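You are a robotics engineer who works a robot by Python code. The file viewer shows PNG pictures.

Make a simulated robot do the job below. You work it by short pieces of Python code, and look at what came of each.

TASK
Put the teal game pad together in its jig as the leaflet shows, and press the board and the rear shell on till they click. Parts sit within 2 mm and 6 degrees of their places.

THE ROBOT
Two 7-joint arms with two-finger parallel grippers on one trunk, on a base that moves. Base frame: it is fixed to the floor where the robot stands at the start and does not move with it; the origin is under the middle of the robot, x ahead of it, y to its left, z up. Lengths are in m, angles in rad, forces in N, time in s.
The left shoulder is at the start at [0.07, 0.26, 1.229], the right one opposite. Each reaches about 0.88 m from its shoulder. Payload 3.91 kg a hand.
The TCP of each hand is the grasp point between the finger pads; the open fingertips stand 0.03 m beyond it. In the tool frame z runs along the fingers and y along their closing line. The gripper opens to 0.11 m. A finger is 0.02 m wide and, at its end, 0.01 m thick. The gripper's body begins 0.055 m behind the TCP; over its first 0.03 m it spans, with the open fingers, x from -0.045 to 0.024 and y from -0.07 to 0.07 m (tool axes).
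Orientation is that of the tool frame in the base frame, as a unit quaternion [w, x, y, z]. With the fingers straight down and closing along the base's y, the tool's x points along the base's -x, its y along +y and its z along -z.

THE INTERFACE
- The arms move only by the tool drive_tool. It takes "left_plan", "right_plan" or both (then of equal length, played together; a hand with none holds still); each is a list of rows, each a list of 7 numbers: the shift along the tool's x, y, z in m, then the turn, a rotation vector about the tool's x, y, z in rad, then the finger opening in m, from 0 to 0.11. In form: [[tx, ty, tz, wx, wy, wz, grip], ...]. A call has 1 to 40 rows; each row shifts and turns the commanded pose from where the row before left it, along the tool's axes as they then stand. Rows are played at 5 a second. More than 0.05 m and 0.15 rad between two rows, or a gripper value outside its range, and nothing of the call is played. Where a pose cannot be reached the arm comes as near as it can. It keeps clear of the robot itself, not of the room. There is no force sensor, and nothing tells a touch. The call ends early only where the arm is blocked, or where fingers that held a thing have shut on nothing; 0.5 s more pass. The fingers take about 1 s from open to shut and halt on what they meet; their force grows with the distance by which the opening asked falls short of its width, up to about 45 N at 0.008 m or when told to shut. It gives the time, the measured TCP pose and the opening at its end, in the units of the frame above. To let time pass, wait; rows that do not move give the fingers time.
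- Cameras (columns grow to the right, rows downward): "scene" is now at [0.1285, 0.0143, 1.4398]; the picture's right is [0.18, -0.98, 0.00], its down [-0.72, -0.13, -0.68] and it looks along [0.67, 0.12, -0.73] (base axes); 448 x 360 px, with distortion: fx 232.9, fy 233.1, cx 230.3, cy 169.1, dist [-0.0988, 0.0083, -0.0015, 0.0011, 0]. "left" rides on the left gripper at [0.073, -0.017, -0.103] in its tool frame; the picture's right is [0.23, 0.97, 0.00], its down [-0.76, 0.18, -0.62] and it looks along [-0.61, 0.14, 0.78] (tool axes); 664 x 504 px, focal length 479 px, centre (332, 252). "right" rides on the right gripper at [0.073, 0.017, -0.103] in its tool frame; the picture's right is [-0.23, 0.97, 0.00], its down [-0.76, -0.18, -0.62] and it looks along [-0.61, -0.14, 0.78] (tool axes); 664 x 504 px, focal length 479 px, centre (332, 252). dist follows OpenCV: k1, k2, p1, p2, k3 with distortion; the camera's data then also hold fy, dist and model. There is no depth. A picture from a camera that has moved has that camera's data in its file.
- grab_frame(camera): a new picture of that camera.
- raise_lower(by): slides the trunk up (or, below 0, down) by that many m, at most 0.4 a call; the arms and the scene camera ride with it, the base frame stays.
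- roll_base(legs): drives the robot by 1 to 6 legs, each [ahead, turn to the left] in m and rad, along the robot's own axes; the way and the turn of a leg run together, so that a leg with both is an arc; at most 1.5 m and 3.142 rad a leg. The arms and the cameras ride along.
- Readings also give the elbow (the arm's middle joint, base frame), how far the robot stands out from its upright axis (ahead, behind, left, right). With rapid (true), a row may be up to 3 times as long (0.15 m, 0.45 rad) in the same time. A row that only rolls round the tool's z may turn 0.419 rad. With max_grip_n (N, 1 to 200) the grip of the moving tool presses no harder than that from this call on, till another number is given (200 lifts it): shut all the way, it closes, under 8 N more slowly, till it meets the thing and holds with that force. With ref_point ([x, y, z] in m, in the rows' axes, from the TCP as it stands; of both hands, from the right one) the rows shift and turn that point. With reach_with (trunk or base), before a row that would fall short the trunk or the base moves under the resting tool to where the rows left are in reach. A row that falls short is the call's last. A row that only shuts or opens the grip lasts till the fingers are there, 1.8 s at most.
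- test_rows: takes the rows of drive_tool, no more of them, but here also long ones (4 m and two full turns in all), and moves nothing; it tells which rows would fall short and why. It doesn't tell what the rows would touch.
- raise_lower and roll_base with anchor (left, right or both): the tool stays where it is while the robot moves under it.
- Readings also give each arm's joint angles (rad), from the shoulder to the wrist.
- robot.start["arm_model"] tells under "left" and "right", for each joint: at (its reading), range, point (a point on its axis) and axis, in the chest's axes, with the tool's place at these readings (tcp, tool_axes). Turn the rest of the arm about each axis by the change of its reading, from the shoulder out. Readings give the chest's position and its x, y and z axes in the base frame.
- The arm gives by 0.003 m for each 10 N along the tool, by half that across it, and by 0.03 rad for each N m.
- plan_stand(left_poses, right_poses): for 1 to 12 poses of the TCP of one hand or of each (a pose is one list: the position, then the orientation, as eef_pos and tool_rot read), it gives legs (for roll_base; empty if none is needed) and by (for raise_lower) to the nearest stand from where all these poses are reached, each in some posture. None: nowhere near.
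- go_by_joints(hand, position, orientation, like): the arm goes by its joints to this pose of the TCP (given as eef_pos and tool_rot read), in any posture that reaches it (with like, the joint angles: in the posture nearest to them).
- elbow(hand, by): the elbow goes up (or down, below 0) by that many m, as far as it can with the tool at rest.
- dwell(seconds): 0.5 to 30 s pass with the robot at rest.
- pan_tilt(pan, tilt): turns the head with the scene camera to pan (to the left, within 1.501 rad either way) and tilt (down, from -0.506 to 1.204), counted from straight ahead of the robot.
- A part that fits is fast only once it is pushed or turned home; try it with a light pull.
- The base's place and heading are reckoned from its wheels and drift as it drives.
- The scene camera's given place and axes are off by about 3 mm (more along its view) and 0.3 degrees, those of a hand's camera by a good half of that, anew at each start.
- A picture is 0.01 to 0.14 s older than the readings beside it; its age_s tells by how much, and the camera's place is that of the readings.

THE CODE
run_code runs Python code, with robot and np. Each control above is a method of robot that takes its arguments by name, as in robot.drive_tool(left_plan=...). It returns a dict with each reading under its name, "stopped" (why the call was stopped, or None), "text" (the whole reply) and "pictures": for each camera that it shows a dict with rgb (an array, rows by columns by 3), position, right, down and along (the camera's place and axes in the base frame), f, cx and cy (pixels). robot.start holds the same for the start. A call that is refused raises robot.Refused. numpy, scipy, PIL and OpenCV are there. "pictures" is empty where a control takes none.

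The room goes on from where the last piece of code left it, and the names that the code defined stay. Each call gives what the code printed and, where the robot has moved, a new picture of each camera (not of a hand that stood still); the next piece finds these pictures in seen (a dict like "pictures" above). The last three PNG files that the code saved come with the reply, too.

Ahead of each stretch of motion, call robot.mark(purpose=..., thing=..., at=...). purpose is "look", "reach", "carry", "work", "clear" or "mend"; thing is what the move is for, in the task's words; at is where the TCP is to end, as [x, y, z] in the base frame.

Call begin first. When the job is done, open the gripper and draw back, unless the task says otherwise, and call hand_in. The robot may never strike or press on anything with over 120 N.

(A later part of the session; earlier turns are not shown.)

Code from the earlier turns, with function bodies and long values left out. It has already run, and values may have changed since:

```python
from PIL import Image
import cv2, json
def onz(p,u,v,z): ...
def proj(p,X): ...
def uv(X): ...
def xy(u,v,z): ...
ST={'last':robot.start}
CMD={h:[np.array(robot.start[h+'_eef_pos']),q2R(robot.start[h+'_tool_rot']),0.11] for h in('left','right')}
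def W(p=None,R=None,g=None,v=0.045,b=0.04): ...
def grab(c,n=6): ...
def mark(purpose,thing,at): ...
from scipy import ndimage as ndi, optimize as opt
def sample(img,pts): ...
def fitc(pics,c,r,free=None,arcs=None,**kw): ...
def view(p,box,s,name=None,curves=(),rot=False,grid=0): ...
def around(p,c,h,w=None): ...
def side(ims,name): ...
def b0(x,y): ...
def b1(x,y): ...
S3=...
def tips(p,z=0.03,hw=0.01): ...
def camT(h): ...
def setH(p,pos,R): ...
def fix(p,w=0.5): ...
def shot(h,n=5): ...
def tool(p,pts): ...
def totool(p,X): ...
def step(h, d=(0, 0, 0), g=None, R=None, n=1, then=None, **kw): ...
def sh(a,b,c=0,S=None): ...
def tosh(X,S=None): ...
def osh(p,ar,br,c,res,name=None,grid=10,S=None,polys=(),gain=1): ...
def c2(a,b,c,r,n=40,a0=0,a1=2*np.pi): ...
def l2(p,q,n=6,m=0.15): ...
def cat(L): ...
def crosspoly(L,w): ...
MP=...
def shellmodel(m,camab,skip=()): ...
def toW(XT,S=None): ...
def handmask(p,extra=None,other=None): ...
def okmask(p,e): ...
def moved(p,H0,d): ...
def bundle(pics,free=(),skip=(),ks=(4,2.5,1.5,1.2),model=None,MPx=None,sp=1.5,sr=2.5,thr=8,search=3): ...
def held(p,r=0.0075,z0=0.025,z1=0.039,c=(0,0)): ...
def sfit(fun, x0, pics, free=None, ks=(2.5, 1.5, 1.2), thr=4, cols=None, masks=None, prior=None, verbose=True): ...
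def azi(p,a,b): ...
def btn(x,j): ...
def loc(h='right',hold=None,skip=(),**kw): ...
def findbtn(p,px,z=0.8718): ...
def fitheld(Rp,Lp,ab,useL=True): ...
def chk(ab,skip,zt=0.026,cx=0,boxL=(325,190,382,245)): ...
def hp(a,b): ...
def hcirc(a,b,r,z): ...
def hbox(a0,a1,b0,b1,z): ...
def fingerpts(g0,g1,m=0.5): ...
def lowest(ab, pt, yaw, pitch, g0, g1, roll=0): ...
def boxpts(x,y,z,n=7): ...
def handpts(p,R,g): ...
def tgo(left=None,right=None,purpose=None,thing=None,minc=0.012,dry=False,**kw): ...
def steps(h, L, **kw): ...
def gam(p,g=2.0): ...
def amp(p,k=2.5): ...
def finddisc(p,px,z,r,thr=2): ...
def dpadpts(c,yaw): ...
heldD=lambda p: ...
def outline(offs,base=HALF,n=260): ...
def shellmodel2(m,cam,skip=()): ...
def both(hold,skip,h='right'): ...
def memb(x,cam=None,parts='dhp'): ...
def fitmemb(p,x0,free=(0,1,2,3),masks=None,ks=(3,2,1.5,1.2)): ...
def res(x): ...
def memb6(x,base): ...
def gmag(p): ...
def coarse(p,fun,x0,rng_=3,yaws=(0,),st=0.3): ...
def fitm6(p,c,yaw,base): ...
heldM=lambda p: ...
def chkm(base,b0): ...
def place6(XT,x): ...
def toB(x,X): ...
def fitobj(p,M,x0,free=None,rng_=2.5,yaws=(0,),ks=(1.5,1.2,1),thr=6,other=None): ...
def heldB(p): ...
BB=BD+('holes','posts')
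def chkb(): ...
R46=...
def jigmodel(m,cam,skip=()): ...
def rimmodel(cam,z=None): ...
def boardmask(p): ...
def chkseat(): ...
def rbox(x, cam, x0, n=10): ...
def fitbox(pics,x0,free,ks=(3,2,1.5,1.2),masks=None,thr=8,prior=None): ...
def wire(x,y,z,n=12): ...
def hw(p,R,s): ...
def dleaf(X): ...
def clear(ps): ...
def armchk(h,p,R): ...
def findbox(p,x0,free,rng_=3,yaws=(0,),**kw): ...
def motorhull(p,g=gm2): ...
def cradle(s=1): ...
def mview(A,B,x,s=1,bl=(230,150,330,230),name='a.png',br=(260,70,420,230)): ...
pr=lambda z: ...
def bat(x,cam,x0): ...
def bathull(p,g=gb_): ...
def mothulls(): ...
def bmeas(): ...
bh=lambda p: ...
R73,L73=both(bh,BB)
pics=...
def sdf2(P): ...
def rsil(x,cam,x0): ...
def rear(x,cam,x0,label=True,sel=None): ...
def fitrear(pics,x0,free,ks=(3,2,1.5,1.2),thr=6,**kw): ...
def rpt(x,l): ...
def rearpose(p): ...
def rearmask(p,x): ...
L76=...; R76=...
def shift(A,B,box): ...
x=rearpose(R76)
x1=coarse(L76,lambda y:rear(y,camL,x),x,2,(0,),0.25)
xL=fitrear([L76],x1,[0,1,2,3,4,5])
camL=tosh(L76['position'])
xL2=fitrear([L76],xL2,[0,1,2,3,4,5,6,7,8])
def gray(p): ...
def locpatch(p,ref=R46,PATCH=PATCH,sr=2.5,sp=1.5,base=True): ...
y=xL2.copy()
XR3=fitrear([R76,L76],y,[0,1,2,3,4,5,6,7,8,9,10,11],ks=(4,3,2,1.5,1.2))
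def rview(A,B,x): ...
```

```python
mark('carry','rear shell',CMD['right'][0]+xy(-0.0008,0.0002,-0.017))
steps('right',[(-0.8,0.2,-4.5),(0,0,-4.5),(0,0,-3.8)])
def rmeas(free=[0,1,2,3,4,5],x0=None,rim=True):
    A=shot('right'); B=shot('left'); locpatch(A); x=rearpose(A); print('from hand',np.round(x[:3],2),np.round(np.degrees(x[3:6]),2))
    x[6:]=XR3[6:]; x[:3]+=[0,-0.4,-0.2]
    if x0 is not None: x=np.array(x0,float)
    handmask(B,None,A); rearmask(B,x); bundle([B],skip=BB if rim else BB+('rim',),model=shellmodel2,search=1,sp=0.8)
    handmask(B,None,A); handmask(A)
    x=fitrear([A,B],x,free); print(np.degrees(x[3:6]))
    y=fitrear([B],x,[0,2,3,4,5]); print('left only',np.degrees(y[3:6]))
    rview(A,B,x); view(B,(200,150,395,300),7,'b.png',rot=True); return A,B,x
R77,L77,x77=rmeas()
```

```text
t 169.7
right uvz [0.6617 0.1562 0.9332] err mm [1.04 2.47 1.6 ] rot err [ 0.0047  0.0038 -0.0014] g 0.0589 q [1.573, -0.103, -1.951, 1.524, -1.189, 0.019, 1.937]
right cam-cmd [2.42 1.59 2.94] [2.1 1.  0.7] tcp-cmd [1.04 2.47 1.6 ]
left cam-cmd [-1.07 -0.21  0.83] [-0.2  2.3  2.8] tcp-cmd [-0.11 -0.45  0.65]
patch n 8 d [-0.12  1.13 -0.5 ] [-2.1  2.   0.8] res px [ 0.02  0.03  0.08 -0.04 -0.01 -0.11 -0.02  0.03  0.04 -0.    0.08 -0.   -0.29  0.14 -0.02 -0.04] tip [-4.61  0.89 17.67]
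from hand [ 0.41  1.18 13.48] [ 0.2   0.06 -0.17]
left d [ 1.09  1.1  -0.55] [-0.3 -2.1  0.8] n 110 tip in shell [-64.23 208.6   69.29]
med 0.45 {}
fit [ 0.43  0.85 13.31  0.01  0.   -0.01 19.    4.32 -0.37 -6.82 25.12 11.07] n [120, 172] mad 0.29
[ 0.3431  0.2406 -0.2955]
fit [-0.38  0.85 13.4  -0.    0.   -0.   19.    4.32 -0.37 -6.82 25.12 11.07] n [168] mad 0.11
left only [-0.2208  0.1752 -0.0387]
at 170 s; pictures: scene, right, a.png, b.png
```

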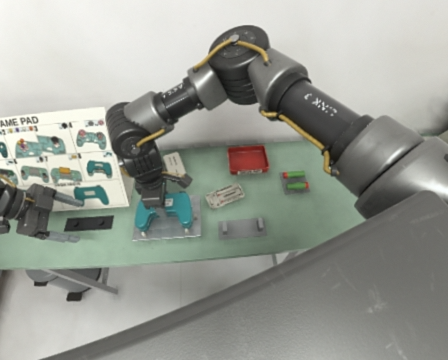

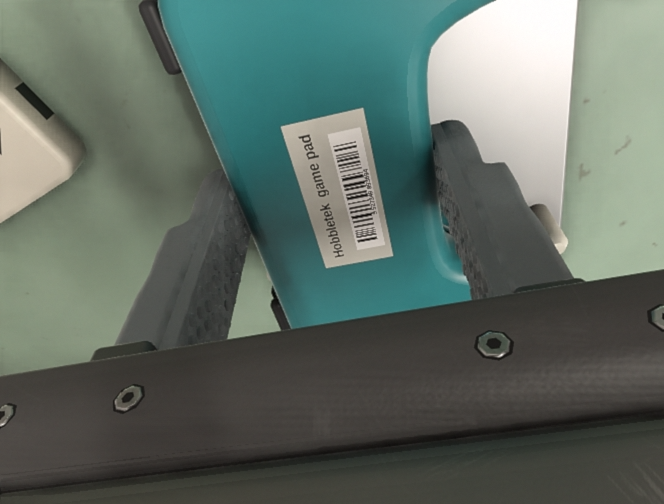

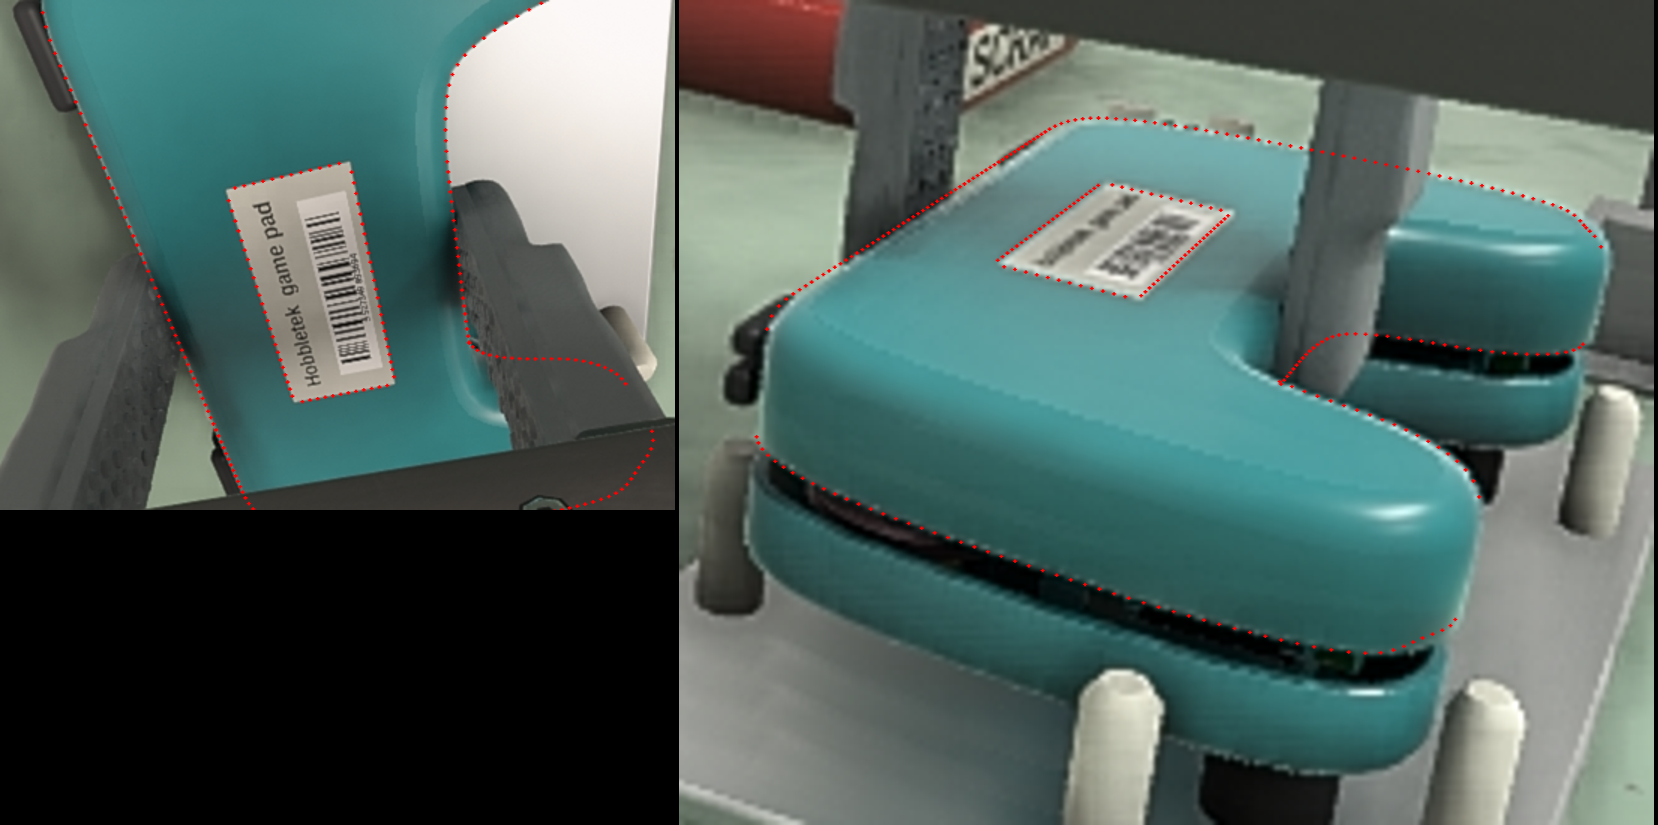

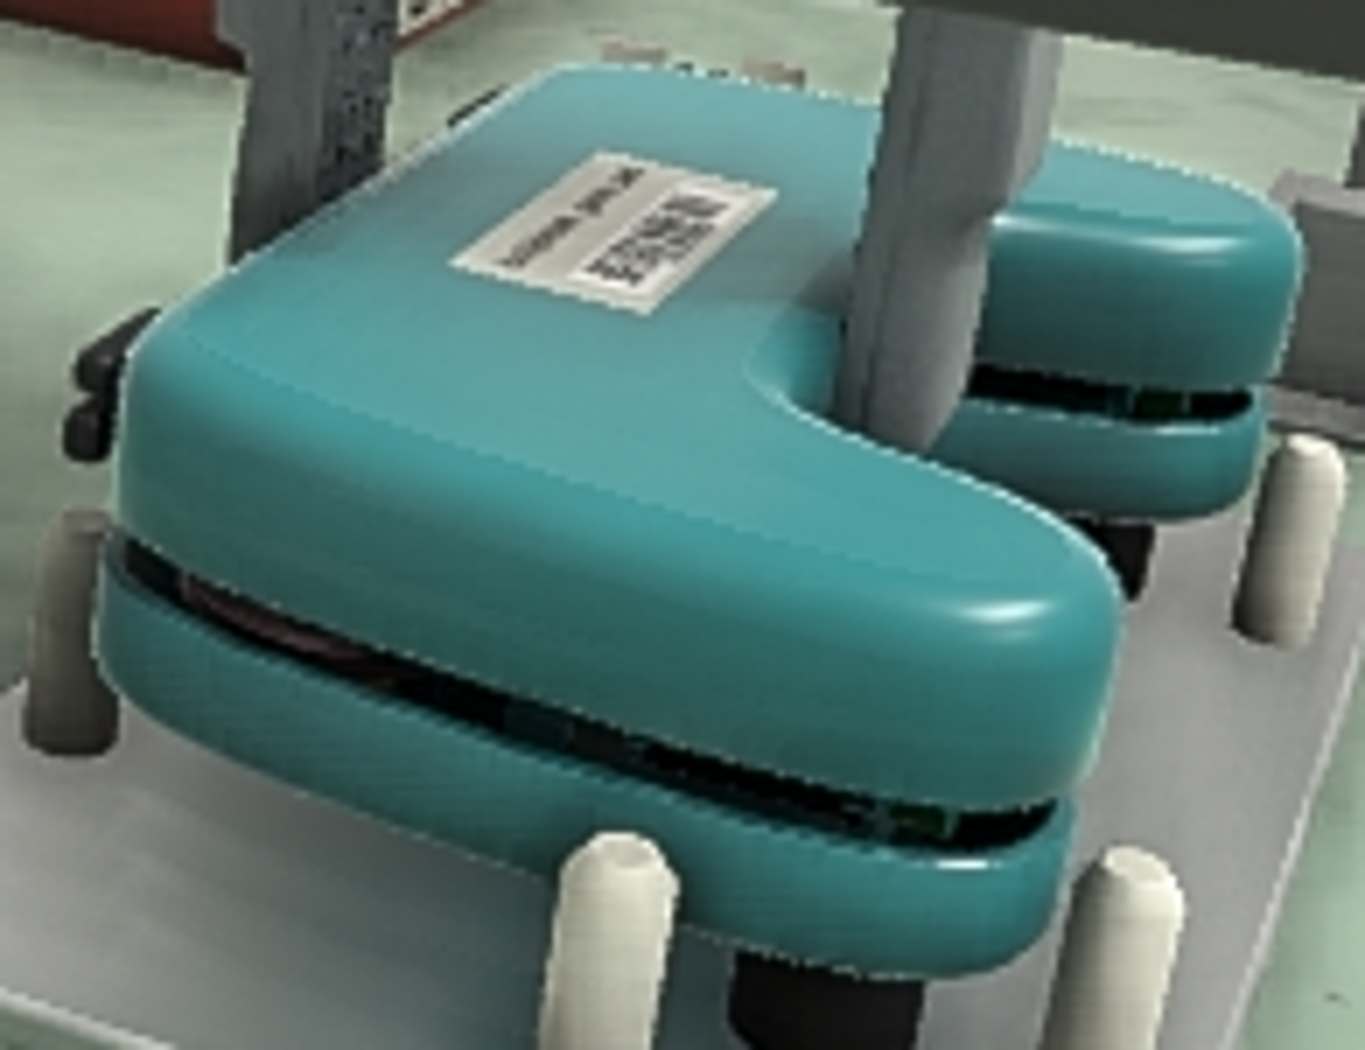

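```python
steps('right',[(0,-0.7,-2.2),(0,0,-2.3)])
R78,L78,x78=rmeas(rim=False)
```

```text
t 170.4
right uvz [0.6616 0.1553 0.9287] err mm [0.94 2.27 1.6 ] rot err [ 0.0047  0.0038 -0.0014] g 0.0589 q [1.566, -0.103, -1.955, 1.518, -1.185, 0.014, 1.932]
right cam-cmd [1.28 2.44 2.61] [ 3.4  2.3 -2.1] tcp-cmd [0.94 2.27 1.6 ]
left cam-cmd [-1.04 -0.11  0.94] [-0.2  2.3  2.9] tcp-cmd [-0.09 -0.35  0.75]
patch n 8 d [0.73 0.82 0.13] [-2.7  1.7  1.3] res px [ 0.03  0.04  0.07 -0.07 -0.02 -0.15  0.02  0.03  0.08 -0.    0.11 -0.   -0.16  0.14 -0.27  0.  ] tip [-4.4   0.21 13.63]
from hand [0.62 0.5  9.44] [ 0.16  0.07 -0.15]
left d [ 1.28  1.22 -0.69] [-0.6 -0.4  1.2] n 58 tip in shell [-64.05 208.81  69.25]
med 0.32 {}
fit [ 0.9  -0.03  9.58  0.    0.   -0.02 19.    4.32 -0.37 -6.82 25.12 11.07] n [122, 158] mad 0.20
[ 0.0087  0.1367 -1.1172]
fit [ 0.42 -0.03  9.41 -0.01  0.01 -0.   19.    4.32 -0.37 -6.82 25.12 11.07] n [178] mad 0.18
left only [-0.3766  0.5344 -0.2708]
at 170 s; pictures: scene, right, a.png, b.png
```

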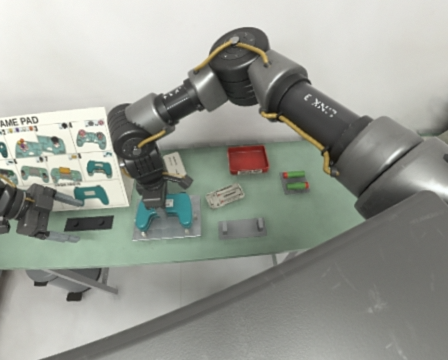

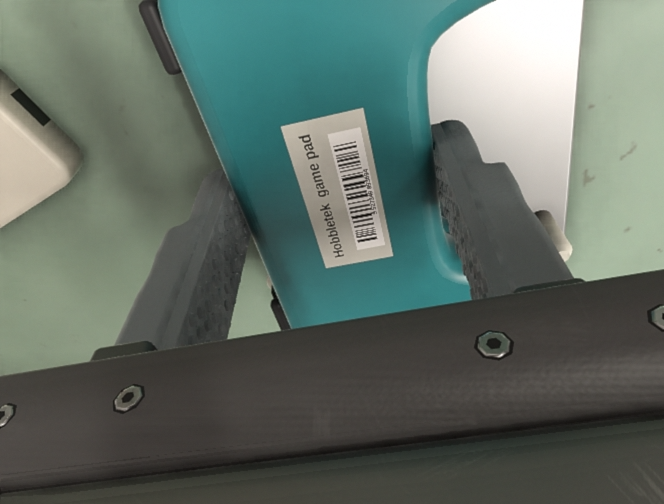

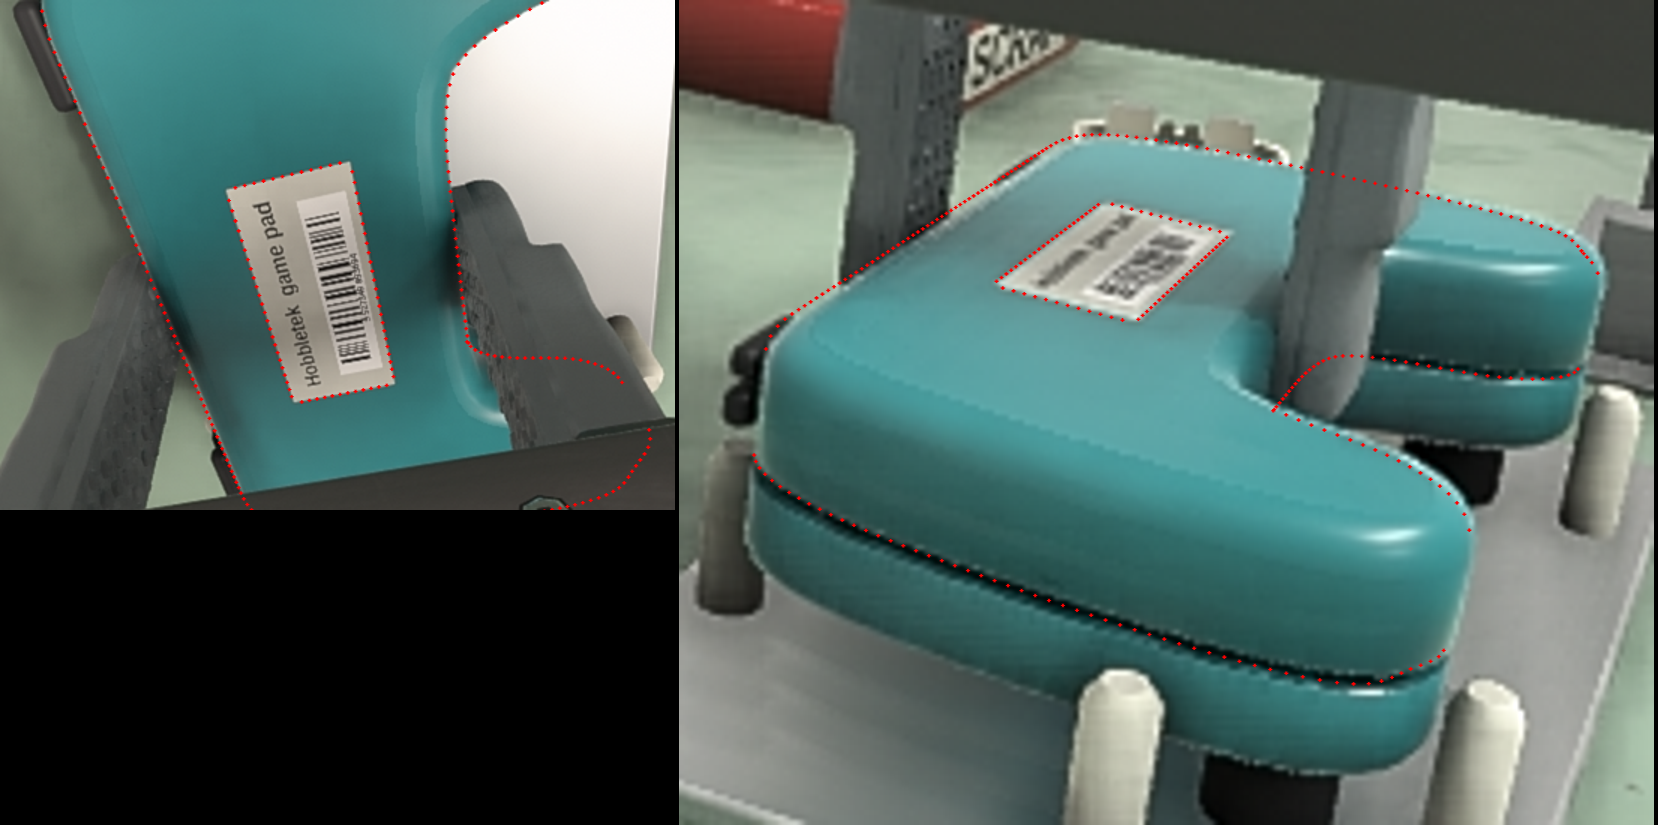

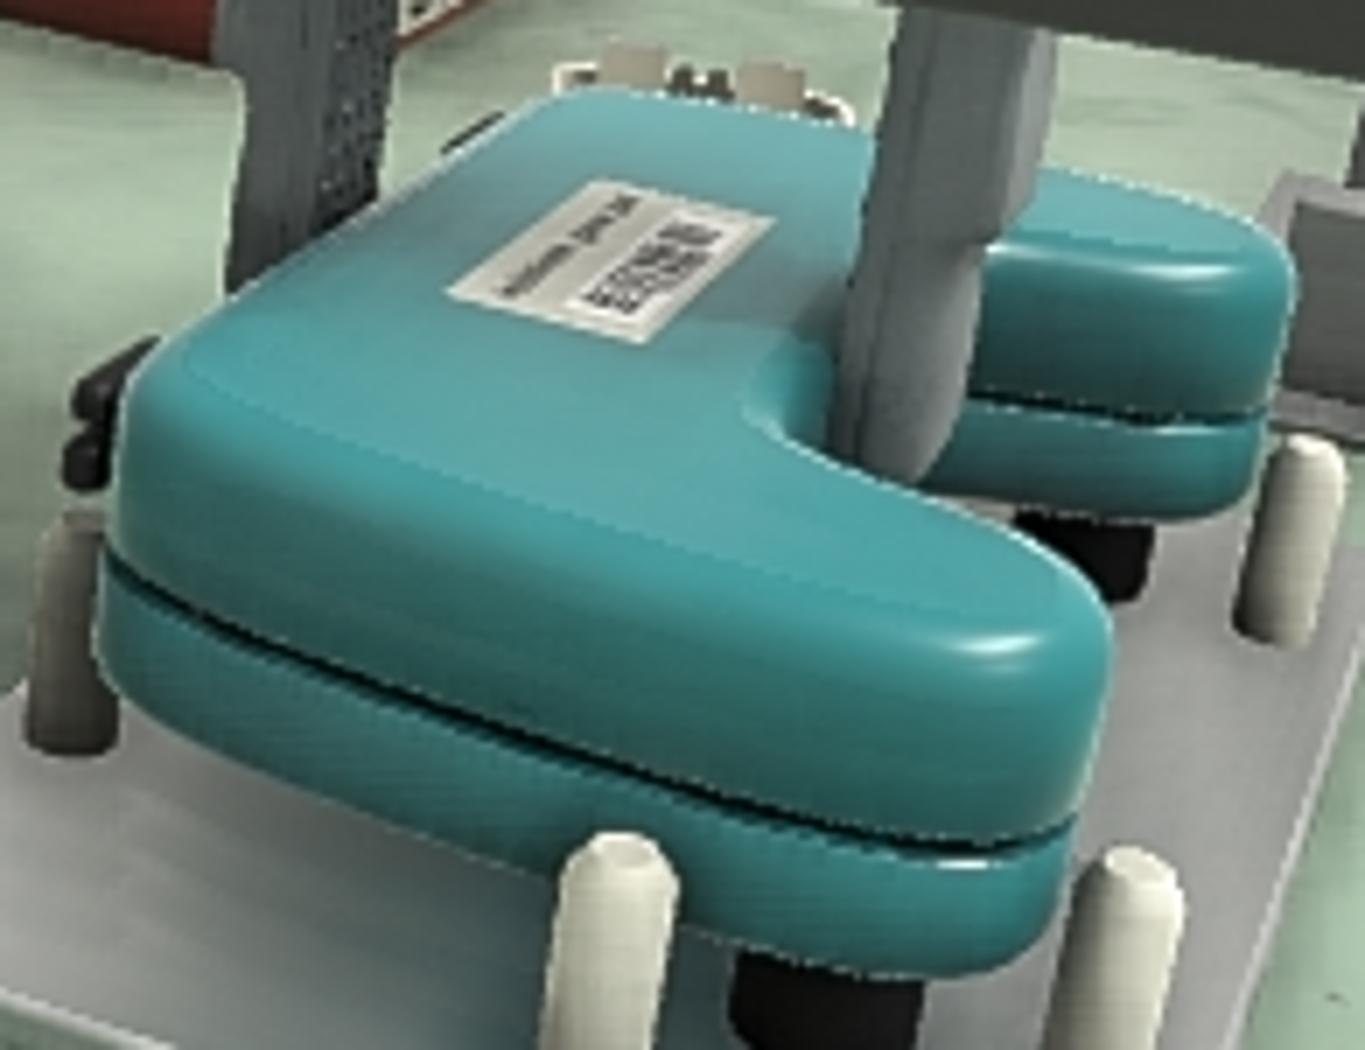

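```python
P_rest=CMD['right'][0].copy()
mark('work','rear shell',CMD['right'][0]+xy(0,0,-0.002))
steps('right',[(-0.3,0,-3),(0,0,-3),(0,0,-3),(0,0,0)],max_grip_n=45)
R79,L79,x79=rmeas(rim=False)
```

```text
t 171.2
right uvz [0.6613 0.1562 0.9273] err mm [0.92 3.16 9.2 ] rot err [ 0.0003  0.0028 -0.0014] g 0.0587 q [1.56, -0.108, -1.957, 1.503, -1.187, 0.017, 1.925]
right cam-cmd [1.68 3.27 9.97] [-1.2  2.4 -1.2] tcp-cmd [0.92 3.16 9.2 ]
left cam-cmd [-0.09  0.86 -0.2 ] [-1.5 -0.9 -0.7] tcp-cmd [-1.4  -0.26 -0.15]
patch n 8 d [0.73 0.41 0.16] [ 0.1  0.9 -0.2] res px [-0.01  0.03  0.04  0.13  0.06 -0.06  0.01  0.03  0.03 -0.    0.04 -0.   -0.12 -0.41 -0.08  0.1 ] tip [-4.46  0.61 12.15]
from hand [0.56 0.88 7.96] [ 0.1  -0.03 -0.21]
left d [0.72 0.11 0.36] [-1.2  0.7  2.6] n 60 tip in shell [-64.79 208.2   69.3 ]
med 0.34 {}
fit [ 0.59  0.4   8.    0.    0.   -0.01 19.    4.32 -0.37 -6.82 25.12 11.07] n [120, 192] mad 0.30
[ 0.1865  0.1131 -0.3209]
fit [ 0.18  0.4   7.92 -0.01  0.   -0.   19.    4.32 -0.37 -6.82 25.12 11.07] n [177] mad 0.20
left only [-0.2938  0.2562 -0.1087]
at 171 s; pictures: scene, a.png, b.png
```

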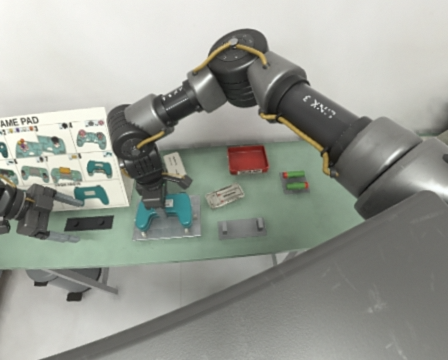

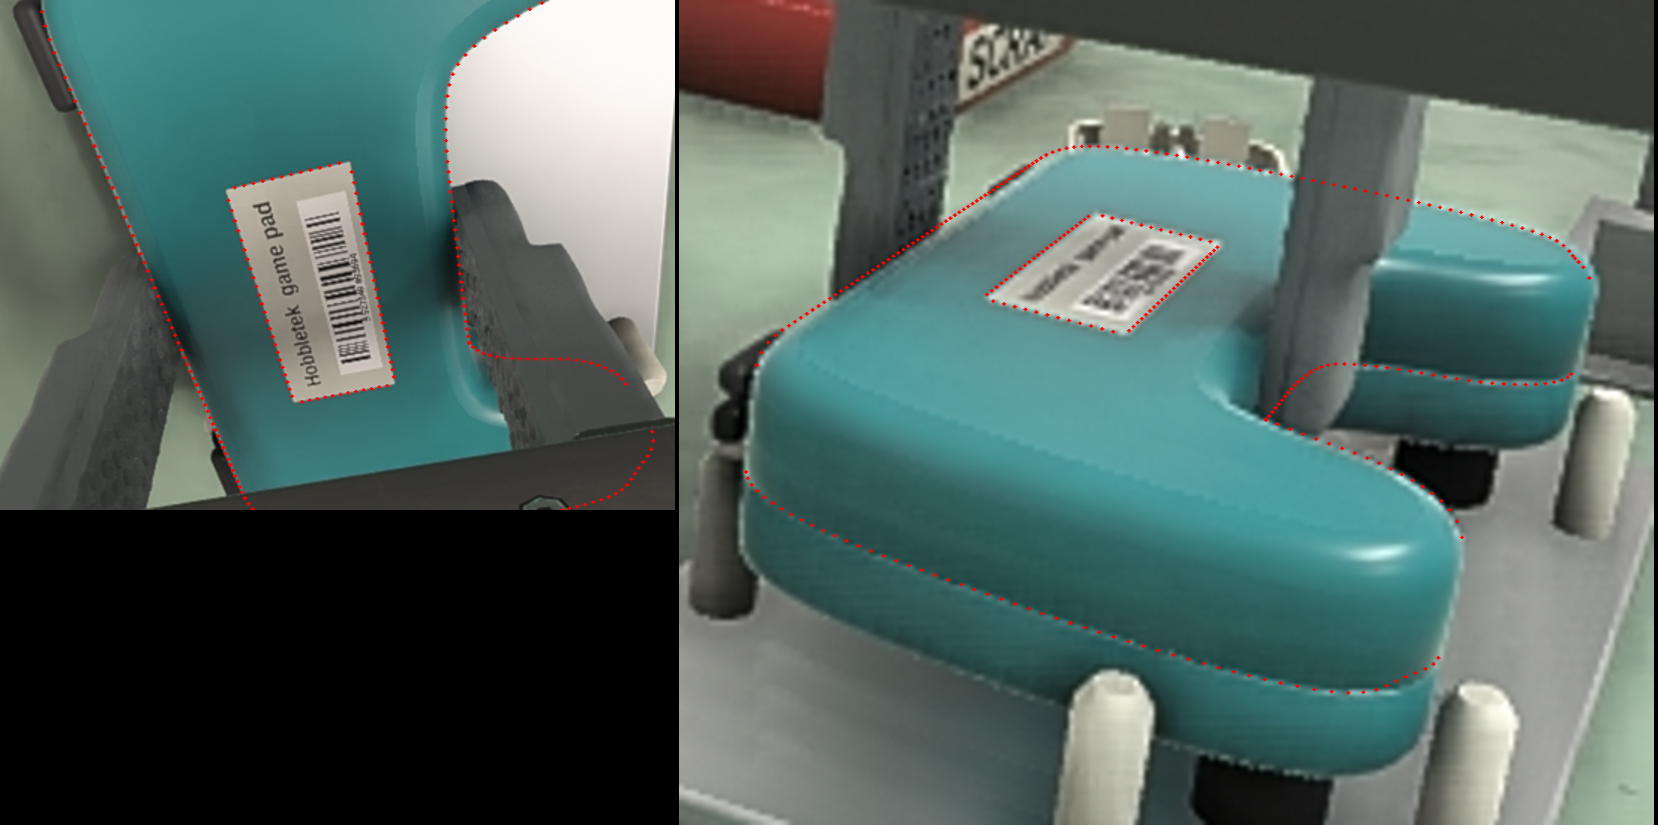

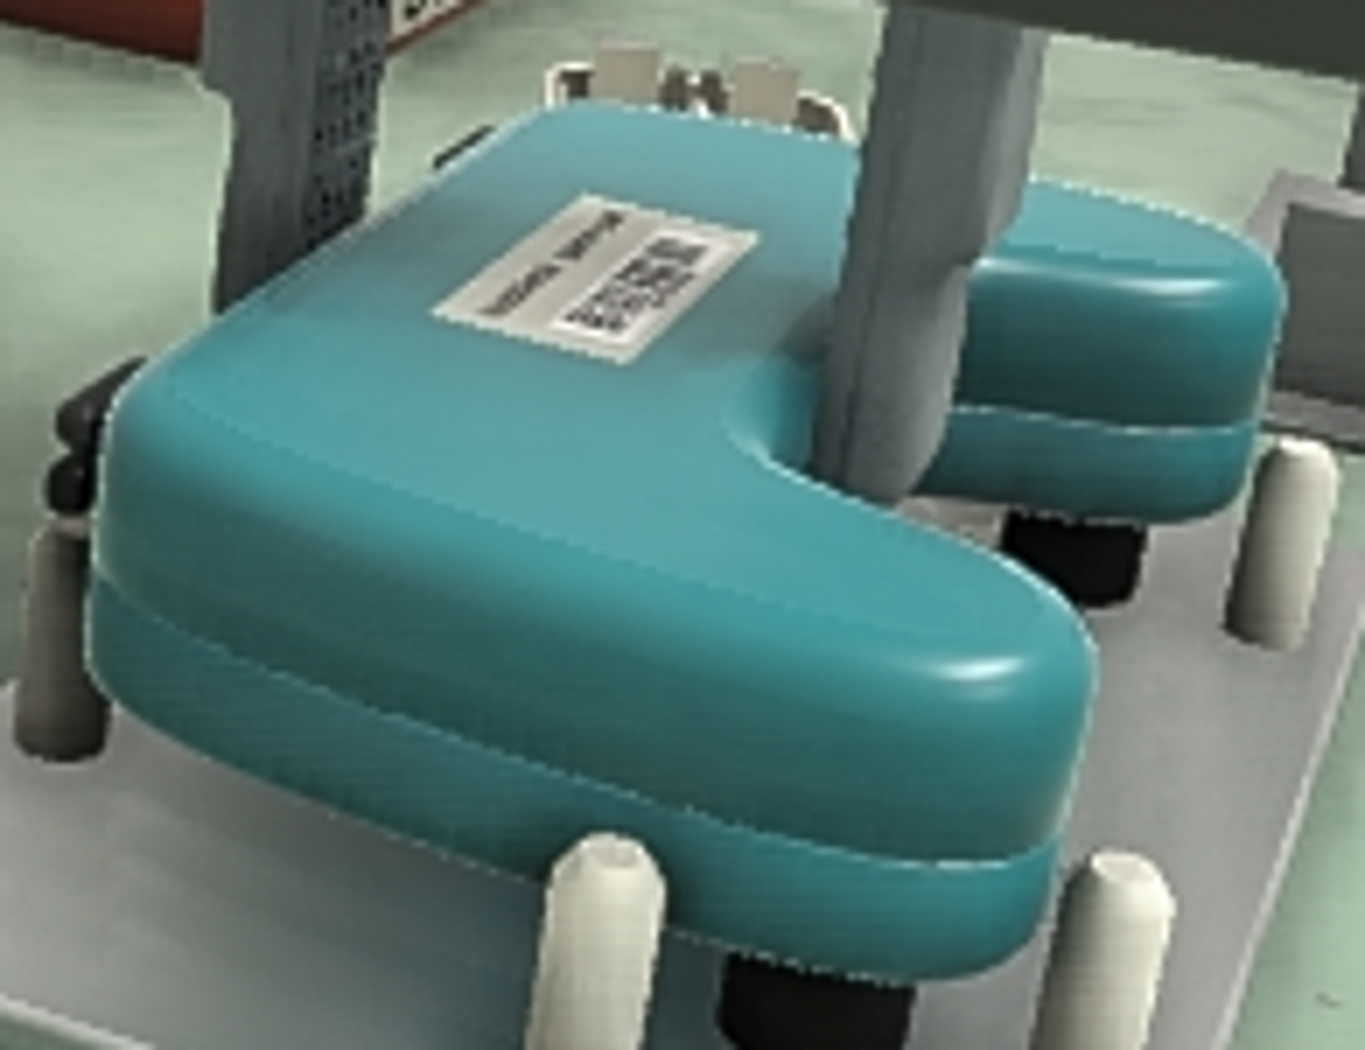

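```python
mark('work','rear shell',CMD['right'][0]+xy(0,0,0.0115))
steps('right',[(0,0,5),(0,0,4),(0,0,2.5)])
R80,L80,x80=rmeas(rim=False)
```

```text
t 172.3
right uvz [0.6615 0.1553 0.9295] err mm [ 1.12  2.19 -0.1 ] rot err [ 0.0031  0.0025 -0.0014] g 0.0587 q [1.566, -0.101, -1.948, 1.522, -1.192, 0.012, 1.936]
right cam-cmd [2.96 1.67 1.2 ] [ 1.8  1.9 -1.4] tcp-cmd [ 1.12  2.19 -0.1 ]
left cam-cmd [0.35 0.64 1.22] [-1.6  1.5  1.2] tcp-cmd [0.2  0.92 1.05]
patch n 7 d [-0.64  0.83 -0.13] [-0.4  0.8  0.8] res px [ 0.02  0.02  0.03  0.04  0.05 -0.14  0.01 -0.    0.07 -0.   -0.03 -0.   -0.28  0.07] tip [-5.09 -0.18 14.32]
from hand [-0.07  0.1  10.14] [ 0.15  0.11 -0.24]
left d [ 0.52  0.63 -0.29] [ 0.1 -0.2  1.5] n 63 tip in shell [-64.01 209.23  69.94]
med 0.33 {}
fit [-0.15 -0.34 10.05  0.01  0.   -0.   19.    4.32 -0.37 -6.82 25.12 11.07] n [121, 180] mad 0.27
[ 0.3308  0.2015 -0.0728]
fit [-0.66 -0.34 10.21 -0.    0.    0.   19.    4.32 -0.37 -6.82 25.12 11.07] n [171] mad 0.17
left only [-0.2707  0.1111  0.221 ]
at 172 s; pictures: scene, a.png, b.png
```

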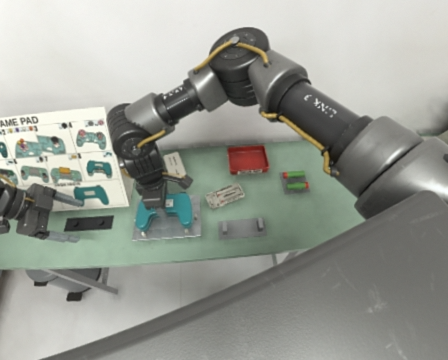

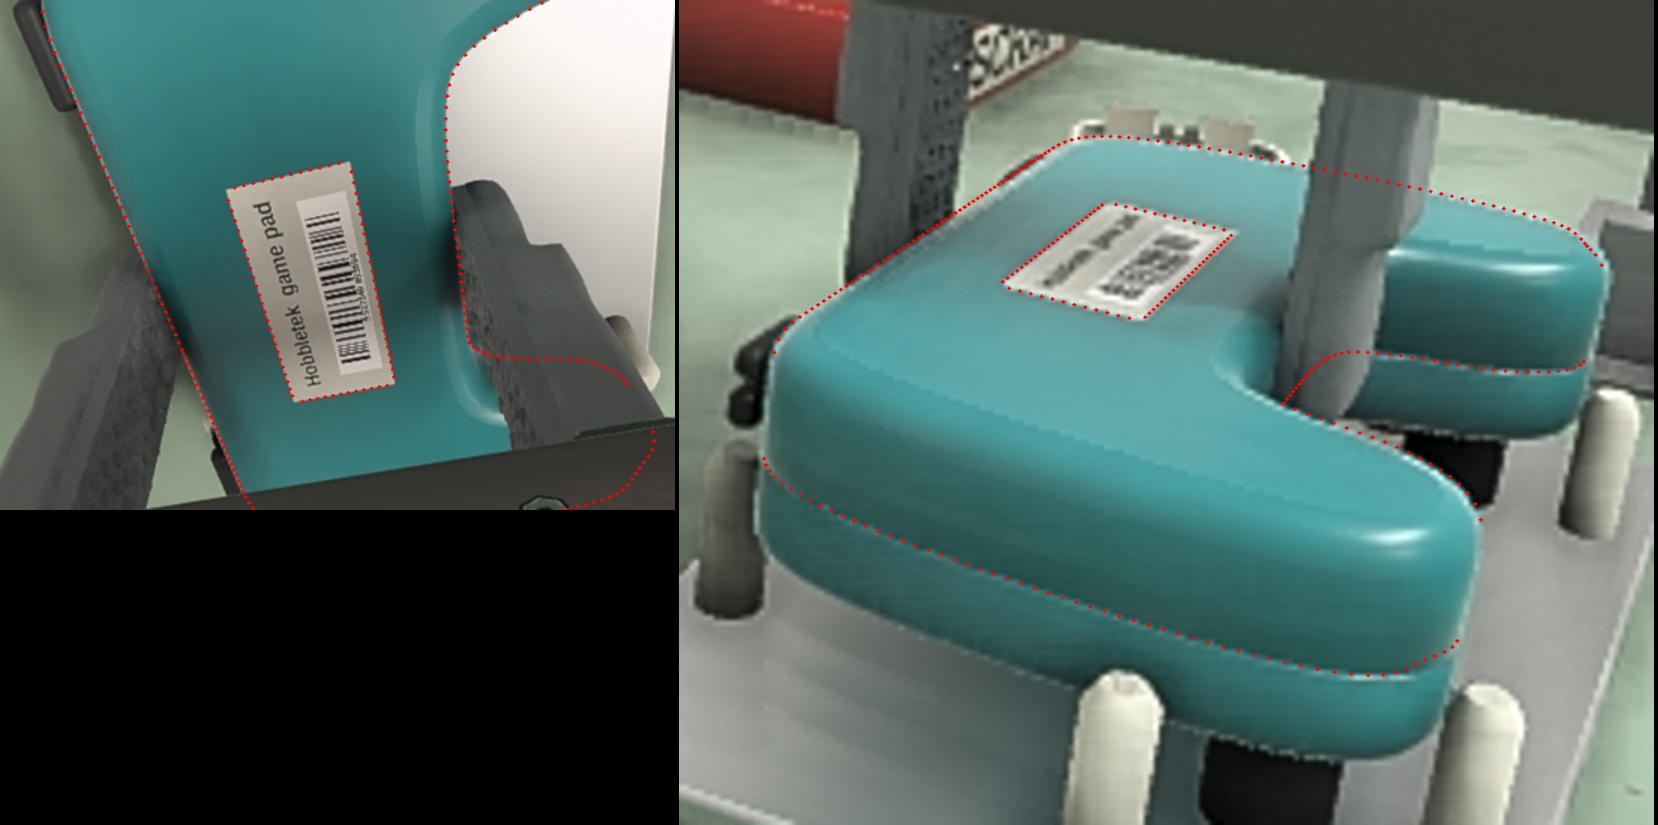

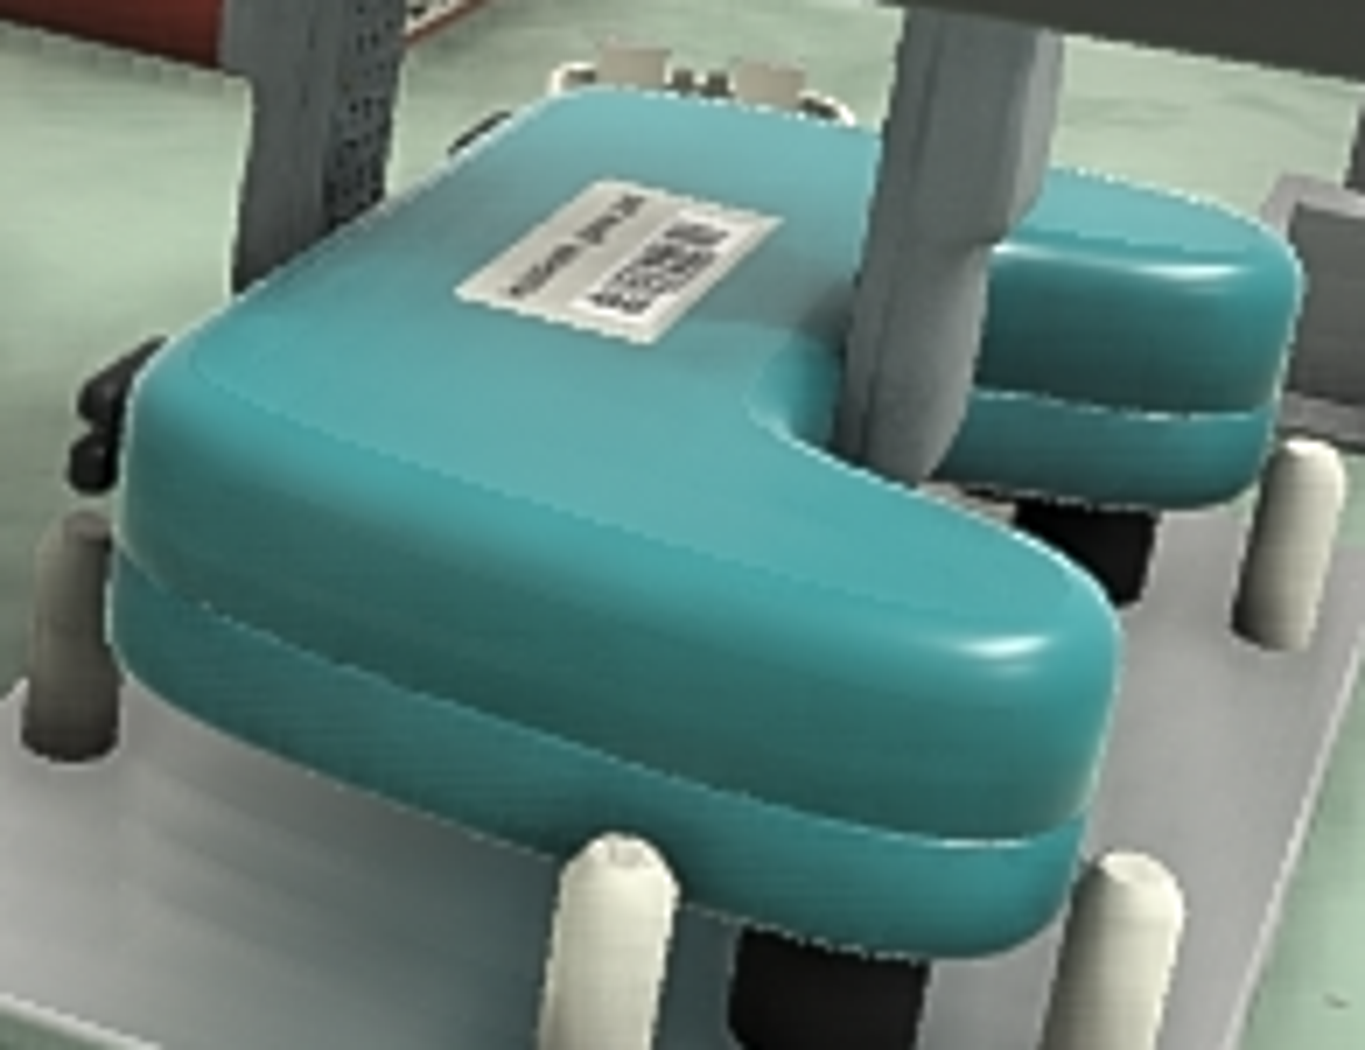

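```python
mark('carry','game pad',CMD['right'][0]+xy(0.0004,0.0001,-0.0033))
steps('right',[(0.4,0.1,-1.8),(0,0,-1.5)])
mark('clear','rear shell',CMD['right'][0]+xy(0,0,0.035))
steps('right',[(0,0,0,0.074),(0,0,12,0.074),(0,0,23,0.085)])
R81=shot('right'); L81=shot('left')
x0=np.r_[0,0,7.8,0,0,0,XR3[6:]]
locpatch(R81); handmask(L81,None,R81); rearmask(L81,x0); bundle([L81],skip=BB+('rim',),model=shellmodel2,search=1,sp=0.8); handmask(L81,None,R81); handmask(R81)
x=fitrear([R81,L81],x0,[0,1,2,3,4,5]); print(np.degrees(x[3:6]))
rview(R81,L81,x0); view(L81,(200,150,395,300),7,'b.png',rot=True)
```

```text
t 172.9
right uvz [0.6621 0.1567 0.9278] err mm [1.34 3.49 1.5 ] rot err [ 0.0019  0.0041 -0.0014] g 0.0587 q [1.56, -0.105, -1.951, 1.51, -1.19, 0.014, 1.929]
t 174.6
right uvz [0.6622 0.155  0.9618] err mm [1.38 1.84 0.5 ] rot err [ 0.0028 -0.0003 -0.0014] g 0.0848 q [1.62, -0.091, -1.915, 1.562, -1.22, 0.052, 1.962]
right cam-cmd [0.98 2.56 2.02] [ 1.8  0.8 -0.4] tcp-cmd [1.38 1.84 0.5 ]
left cam-cmd [0.64 0.66 0.83] [-1.8  2.   1.2] tcp-cmd [0.42 0.97 0.55]
patch n 5 d [ 0.7   0.23 -0.24] [ 0.7 -0.3 -1.5] res px [ 0.17  0.02 -0.15 -0.02 -0.01  0.01 -0.03 -0.    0.04 -0.  ] tip [-4.12 -0.38 46.62]
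left d [ 0.57  0.51 -0.45] [-0.1 -0.8  1. ] n 61 tip in shell [-63.7  209.14  69.33]
med 0.33 {}
fit [-0.24 -0.57  7.8  -0.   -0.    0.   19.    4.32 -0.37 -6.82 25.12 11.07] n [192, 235] mad 0.21
[-0.1056 -0.1631  0.2512]
at 175 s; pictures: scene, right, a.png, b.png
```

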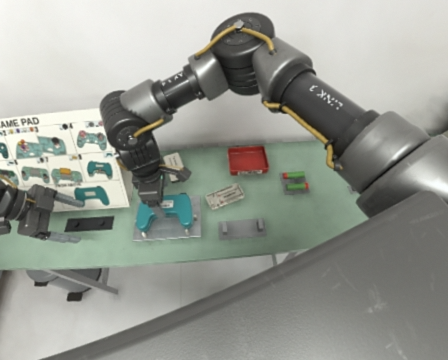

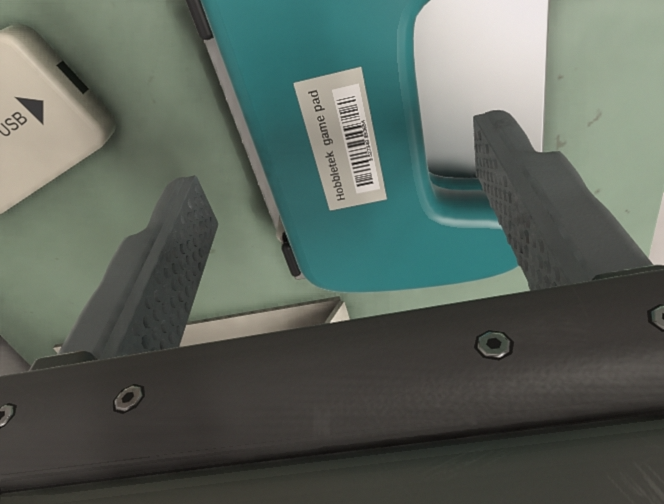

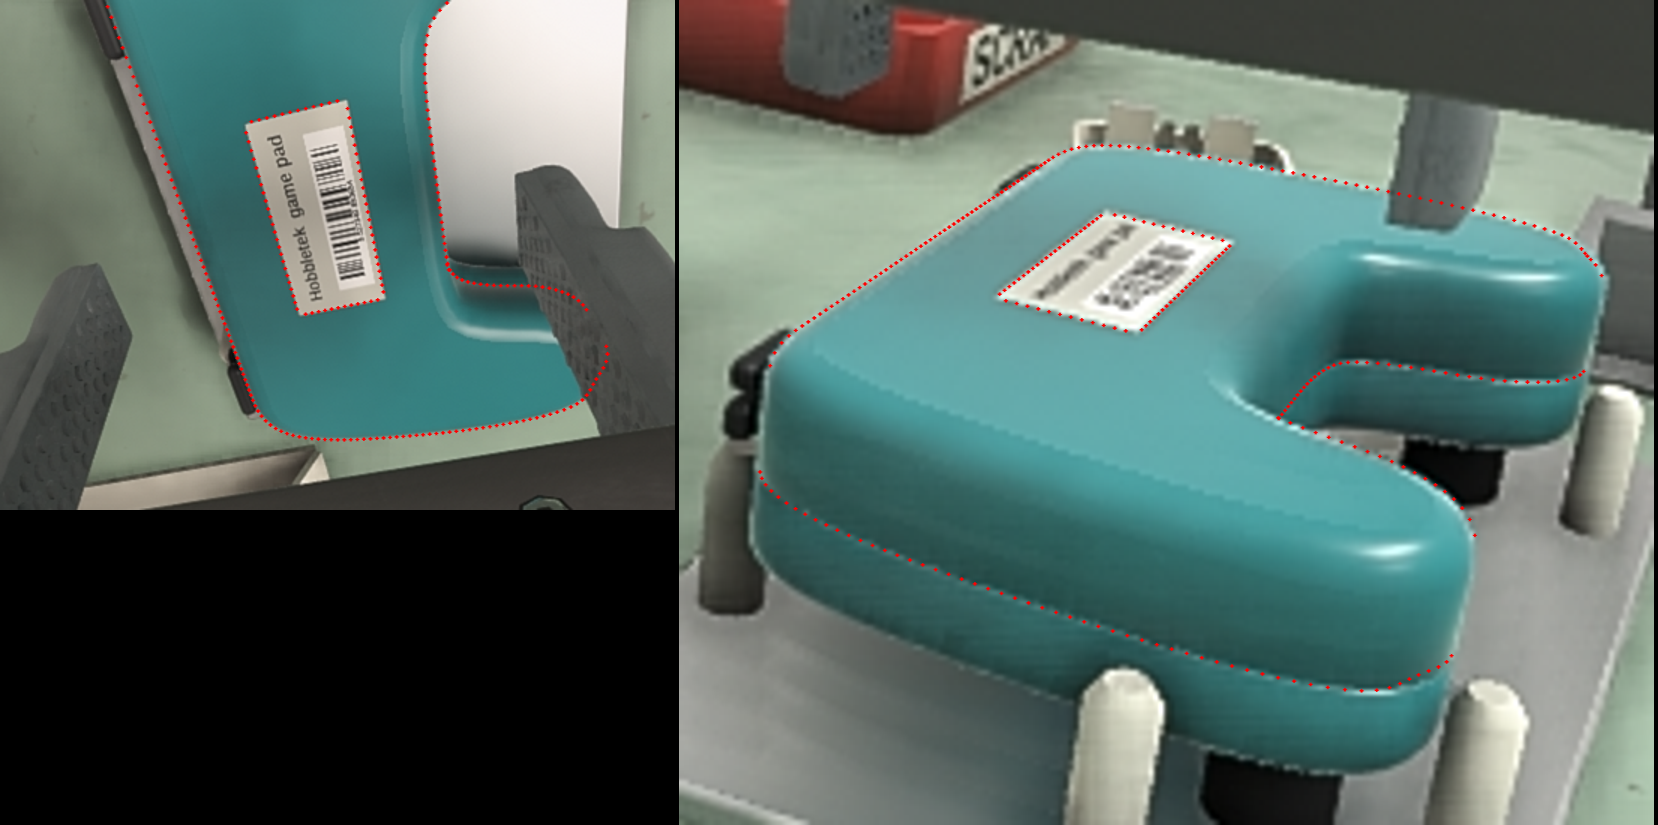

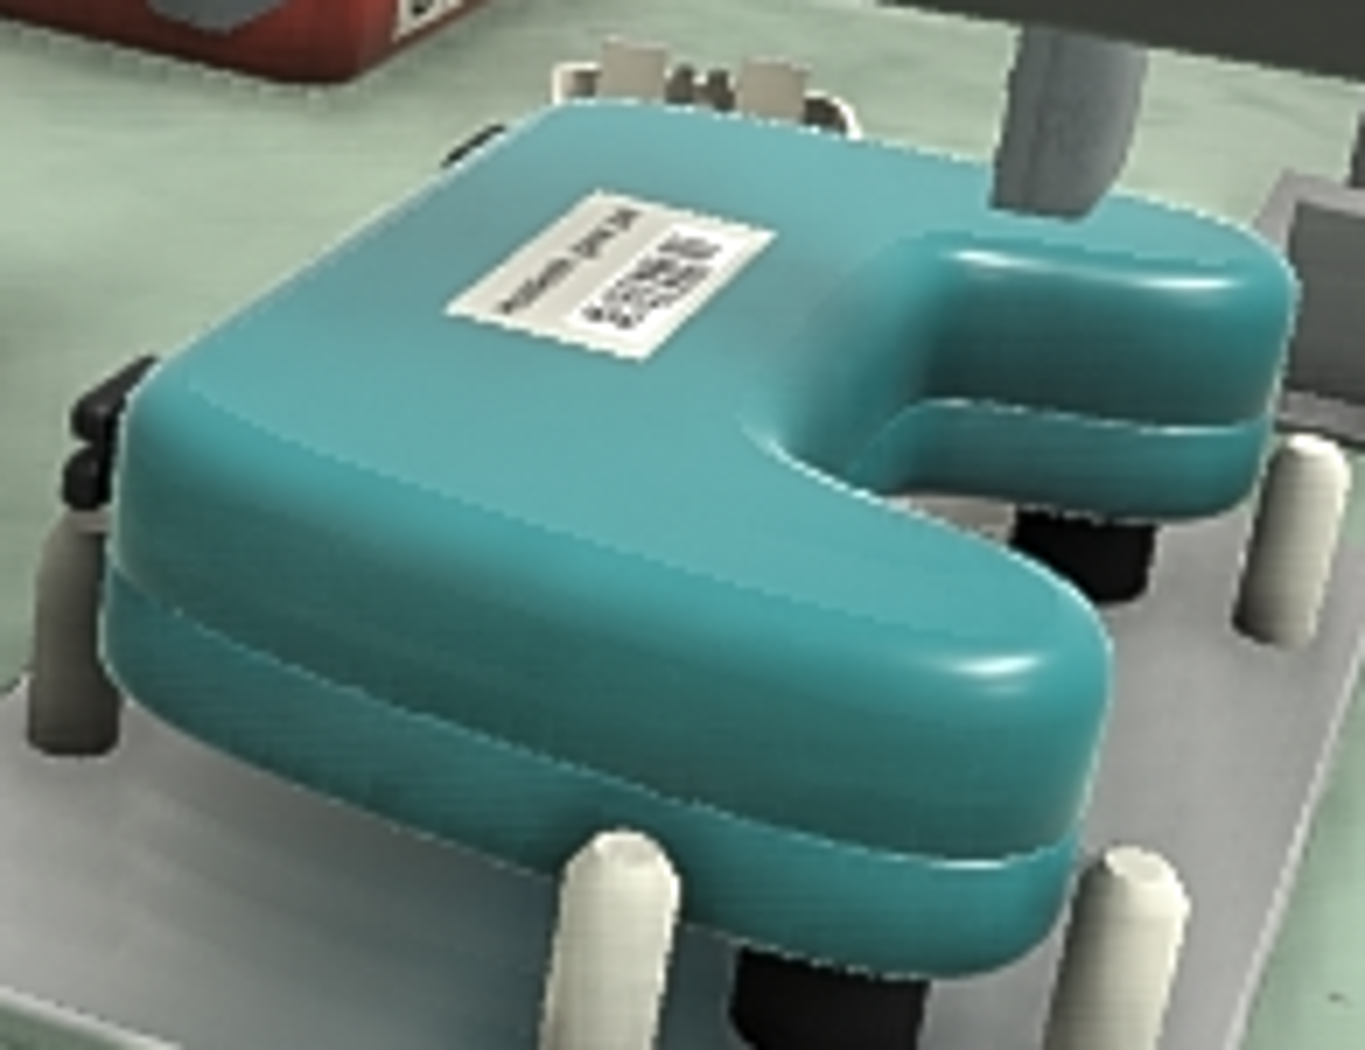

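```python
p0,R0_,g0=CMD['right']
r=tgo(None,[W(p0+xy(-0.004,-0.012,0.04),R0_,0.09,b=0.03),W(xy(0.625,0.06,1.06),R0_,0.09)],'clear','game pad')
S9=grab('scene'); Image.fromarray(S9['rgb']).resize((1344,1080),Image.BICUBIC).save('a.png'); Image.fromarray(S3['rgb']).resize((1344,1080),Image.BICUBIC).save('b.png')
L82=shot('left'); view(L82,(180,90,440,320),5,'c.png',rot=True); print(ST['last']['text'][:900])
```

```text
right wall 0.187 leaflet 0.095 other leaflet 0.765 table 0.085
t 176.3 rows 6
right uvz [0.6258 0.0616 1.0606] err mm [0.83 1.62 0.6 ] rot err [ 0.0041 -0.0019 -0.0042] g 0.0903 q [1.892, 0.11, -1.876, 2.093, -1.18, 0.143, 2.271]
left cam-cmd [0.51 0.51 0.91] [-1.6  1.8  1.3] tcp-cmd [0.28 0.8  0.75]
t: 176.3
left_eef_pos: [0.4996, 0.502, 0.9811]
left_tool_rot: [0.226, 0.529, 0.804, -0.15]
left_gripper_width: 0.0904
left_joint angles: [1.597, 0.922, -1.943, 1.862, -0.829, 0.3, 0.84]
left_elbow: [0.2234, 0.6727, 1.2952]
right_eef_pos: [0.5969, 0.1979, 1.0606]
right_tool_rot: [-0.002, 0.782, -0.623, -0.001]
right_gripper_width: 0.0903
right_joint angles: [1.892, 0.11, -1.876, 2.093, -1.18, 0.143, 2.271]
right_elbow: [0.737, 0.0247, 1.4087]
right joints allow a turn about the tool's z of: [0.698, -5.236]
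trunk travel left (down, up): [-0.809, 0.131]
robot x, y, heading: [0.2234, 0.0372, 0.539]
stands out: [0.543, 0.284, 0.622, 0.348]
chest position: [0.2238, 0.0376, 1.2991]
chest axes: [[0.8596, 0.5109, -0.0003], [-0.5109, 0.8596, 0.0], [0.0003, 0.0001, 1.0]]
head pan, tilt: [-0.4, 0.949]
at 176 s; pictures: scene, right, a.png, b.png, c.png
```

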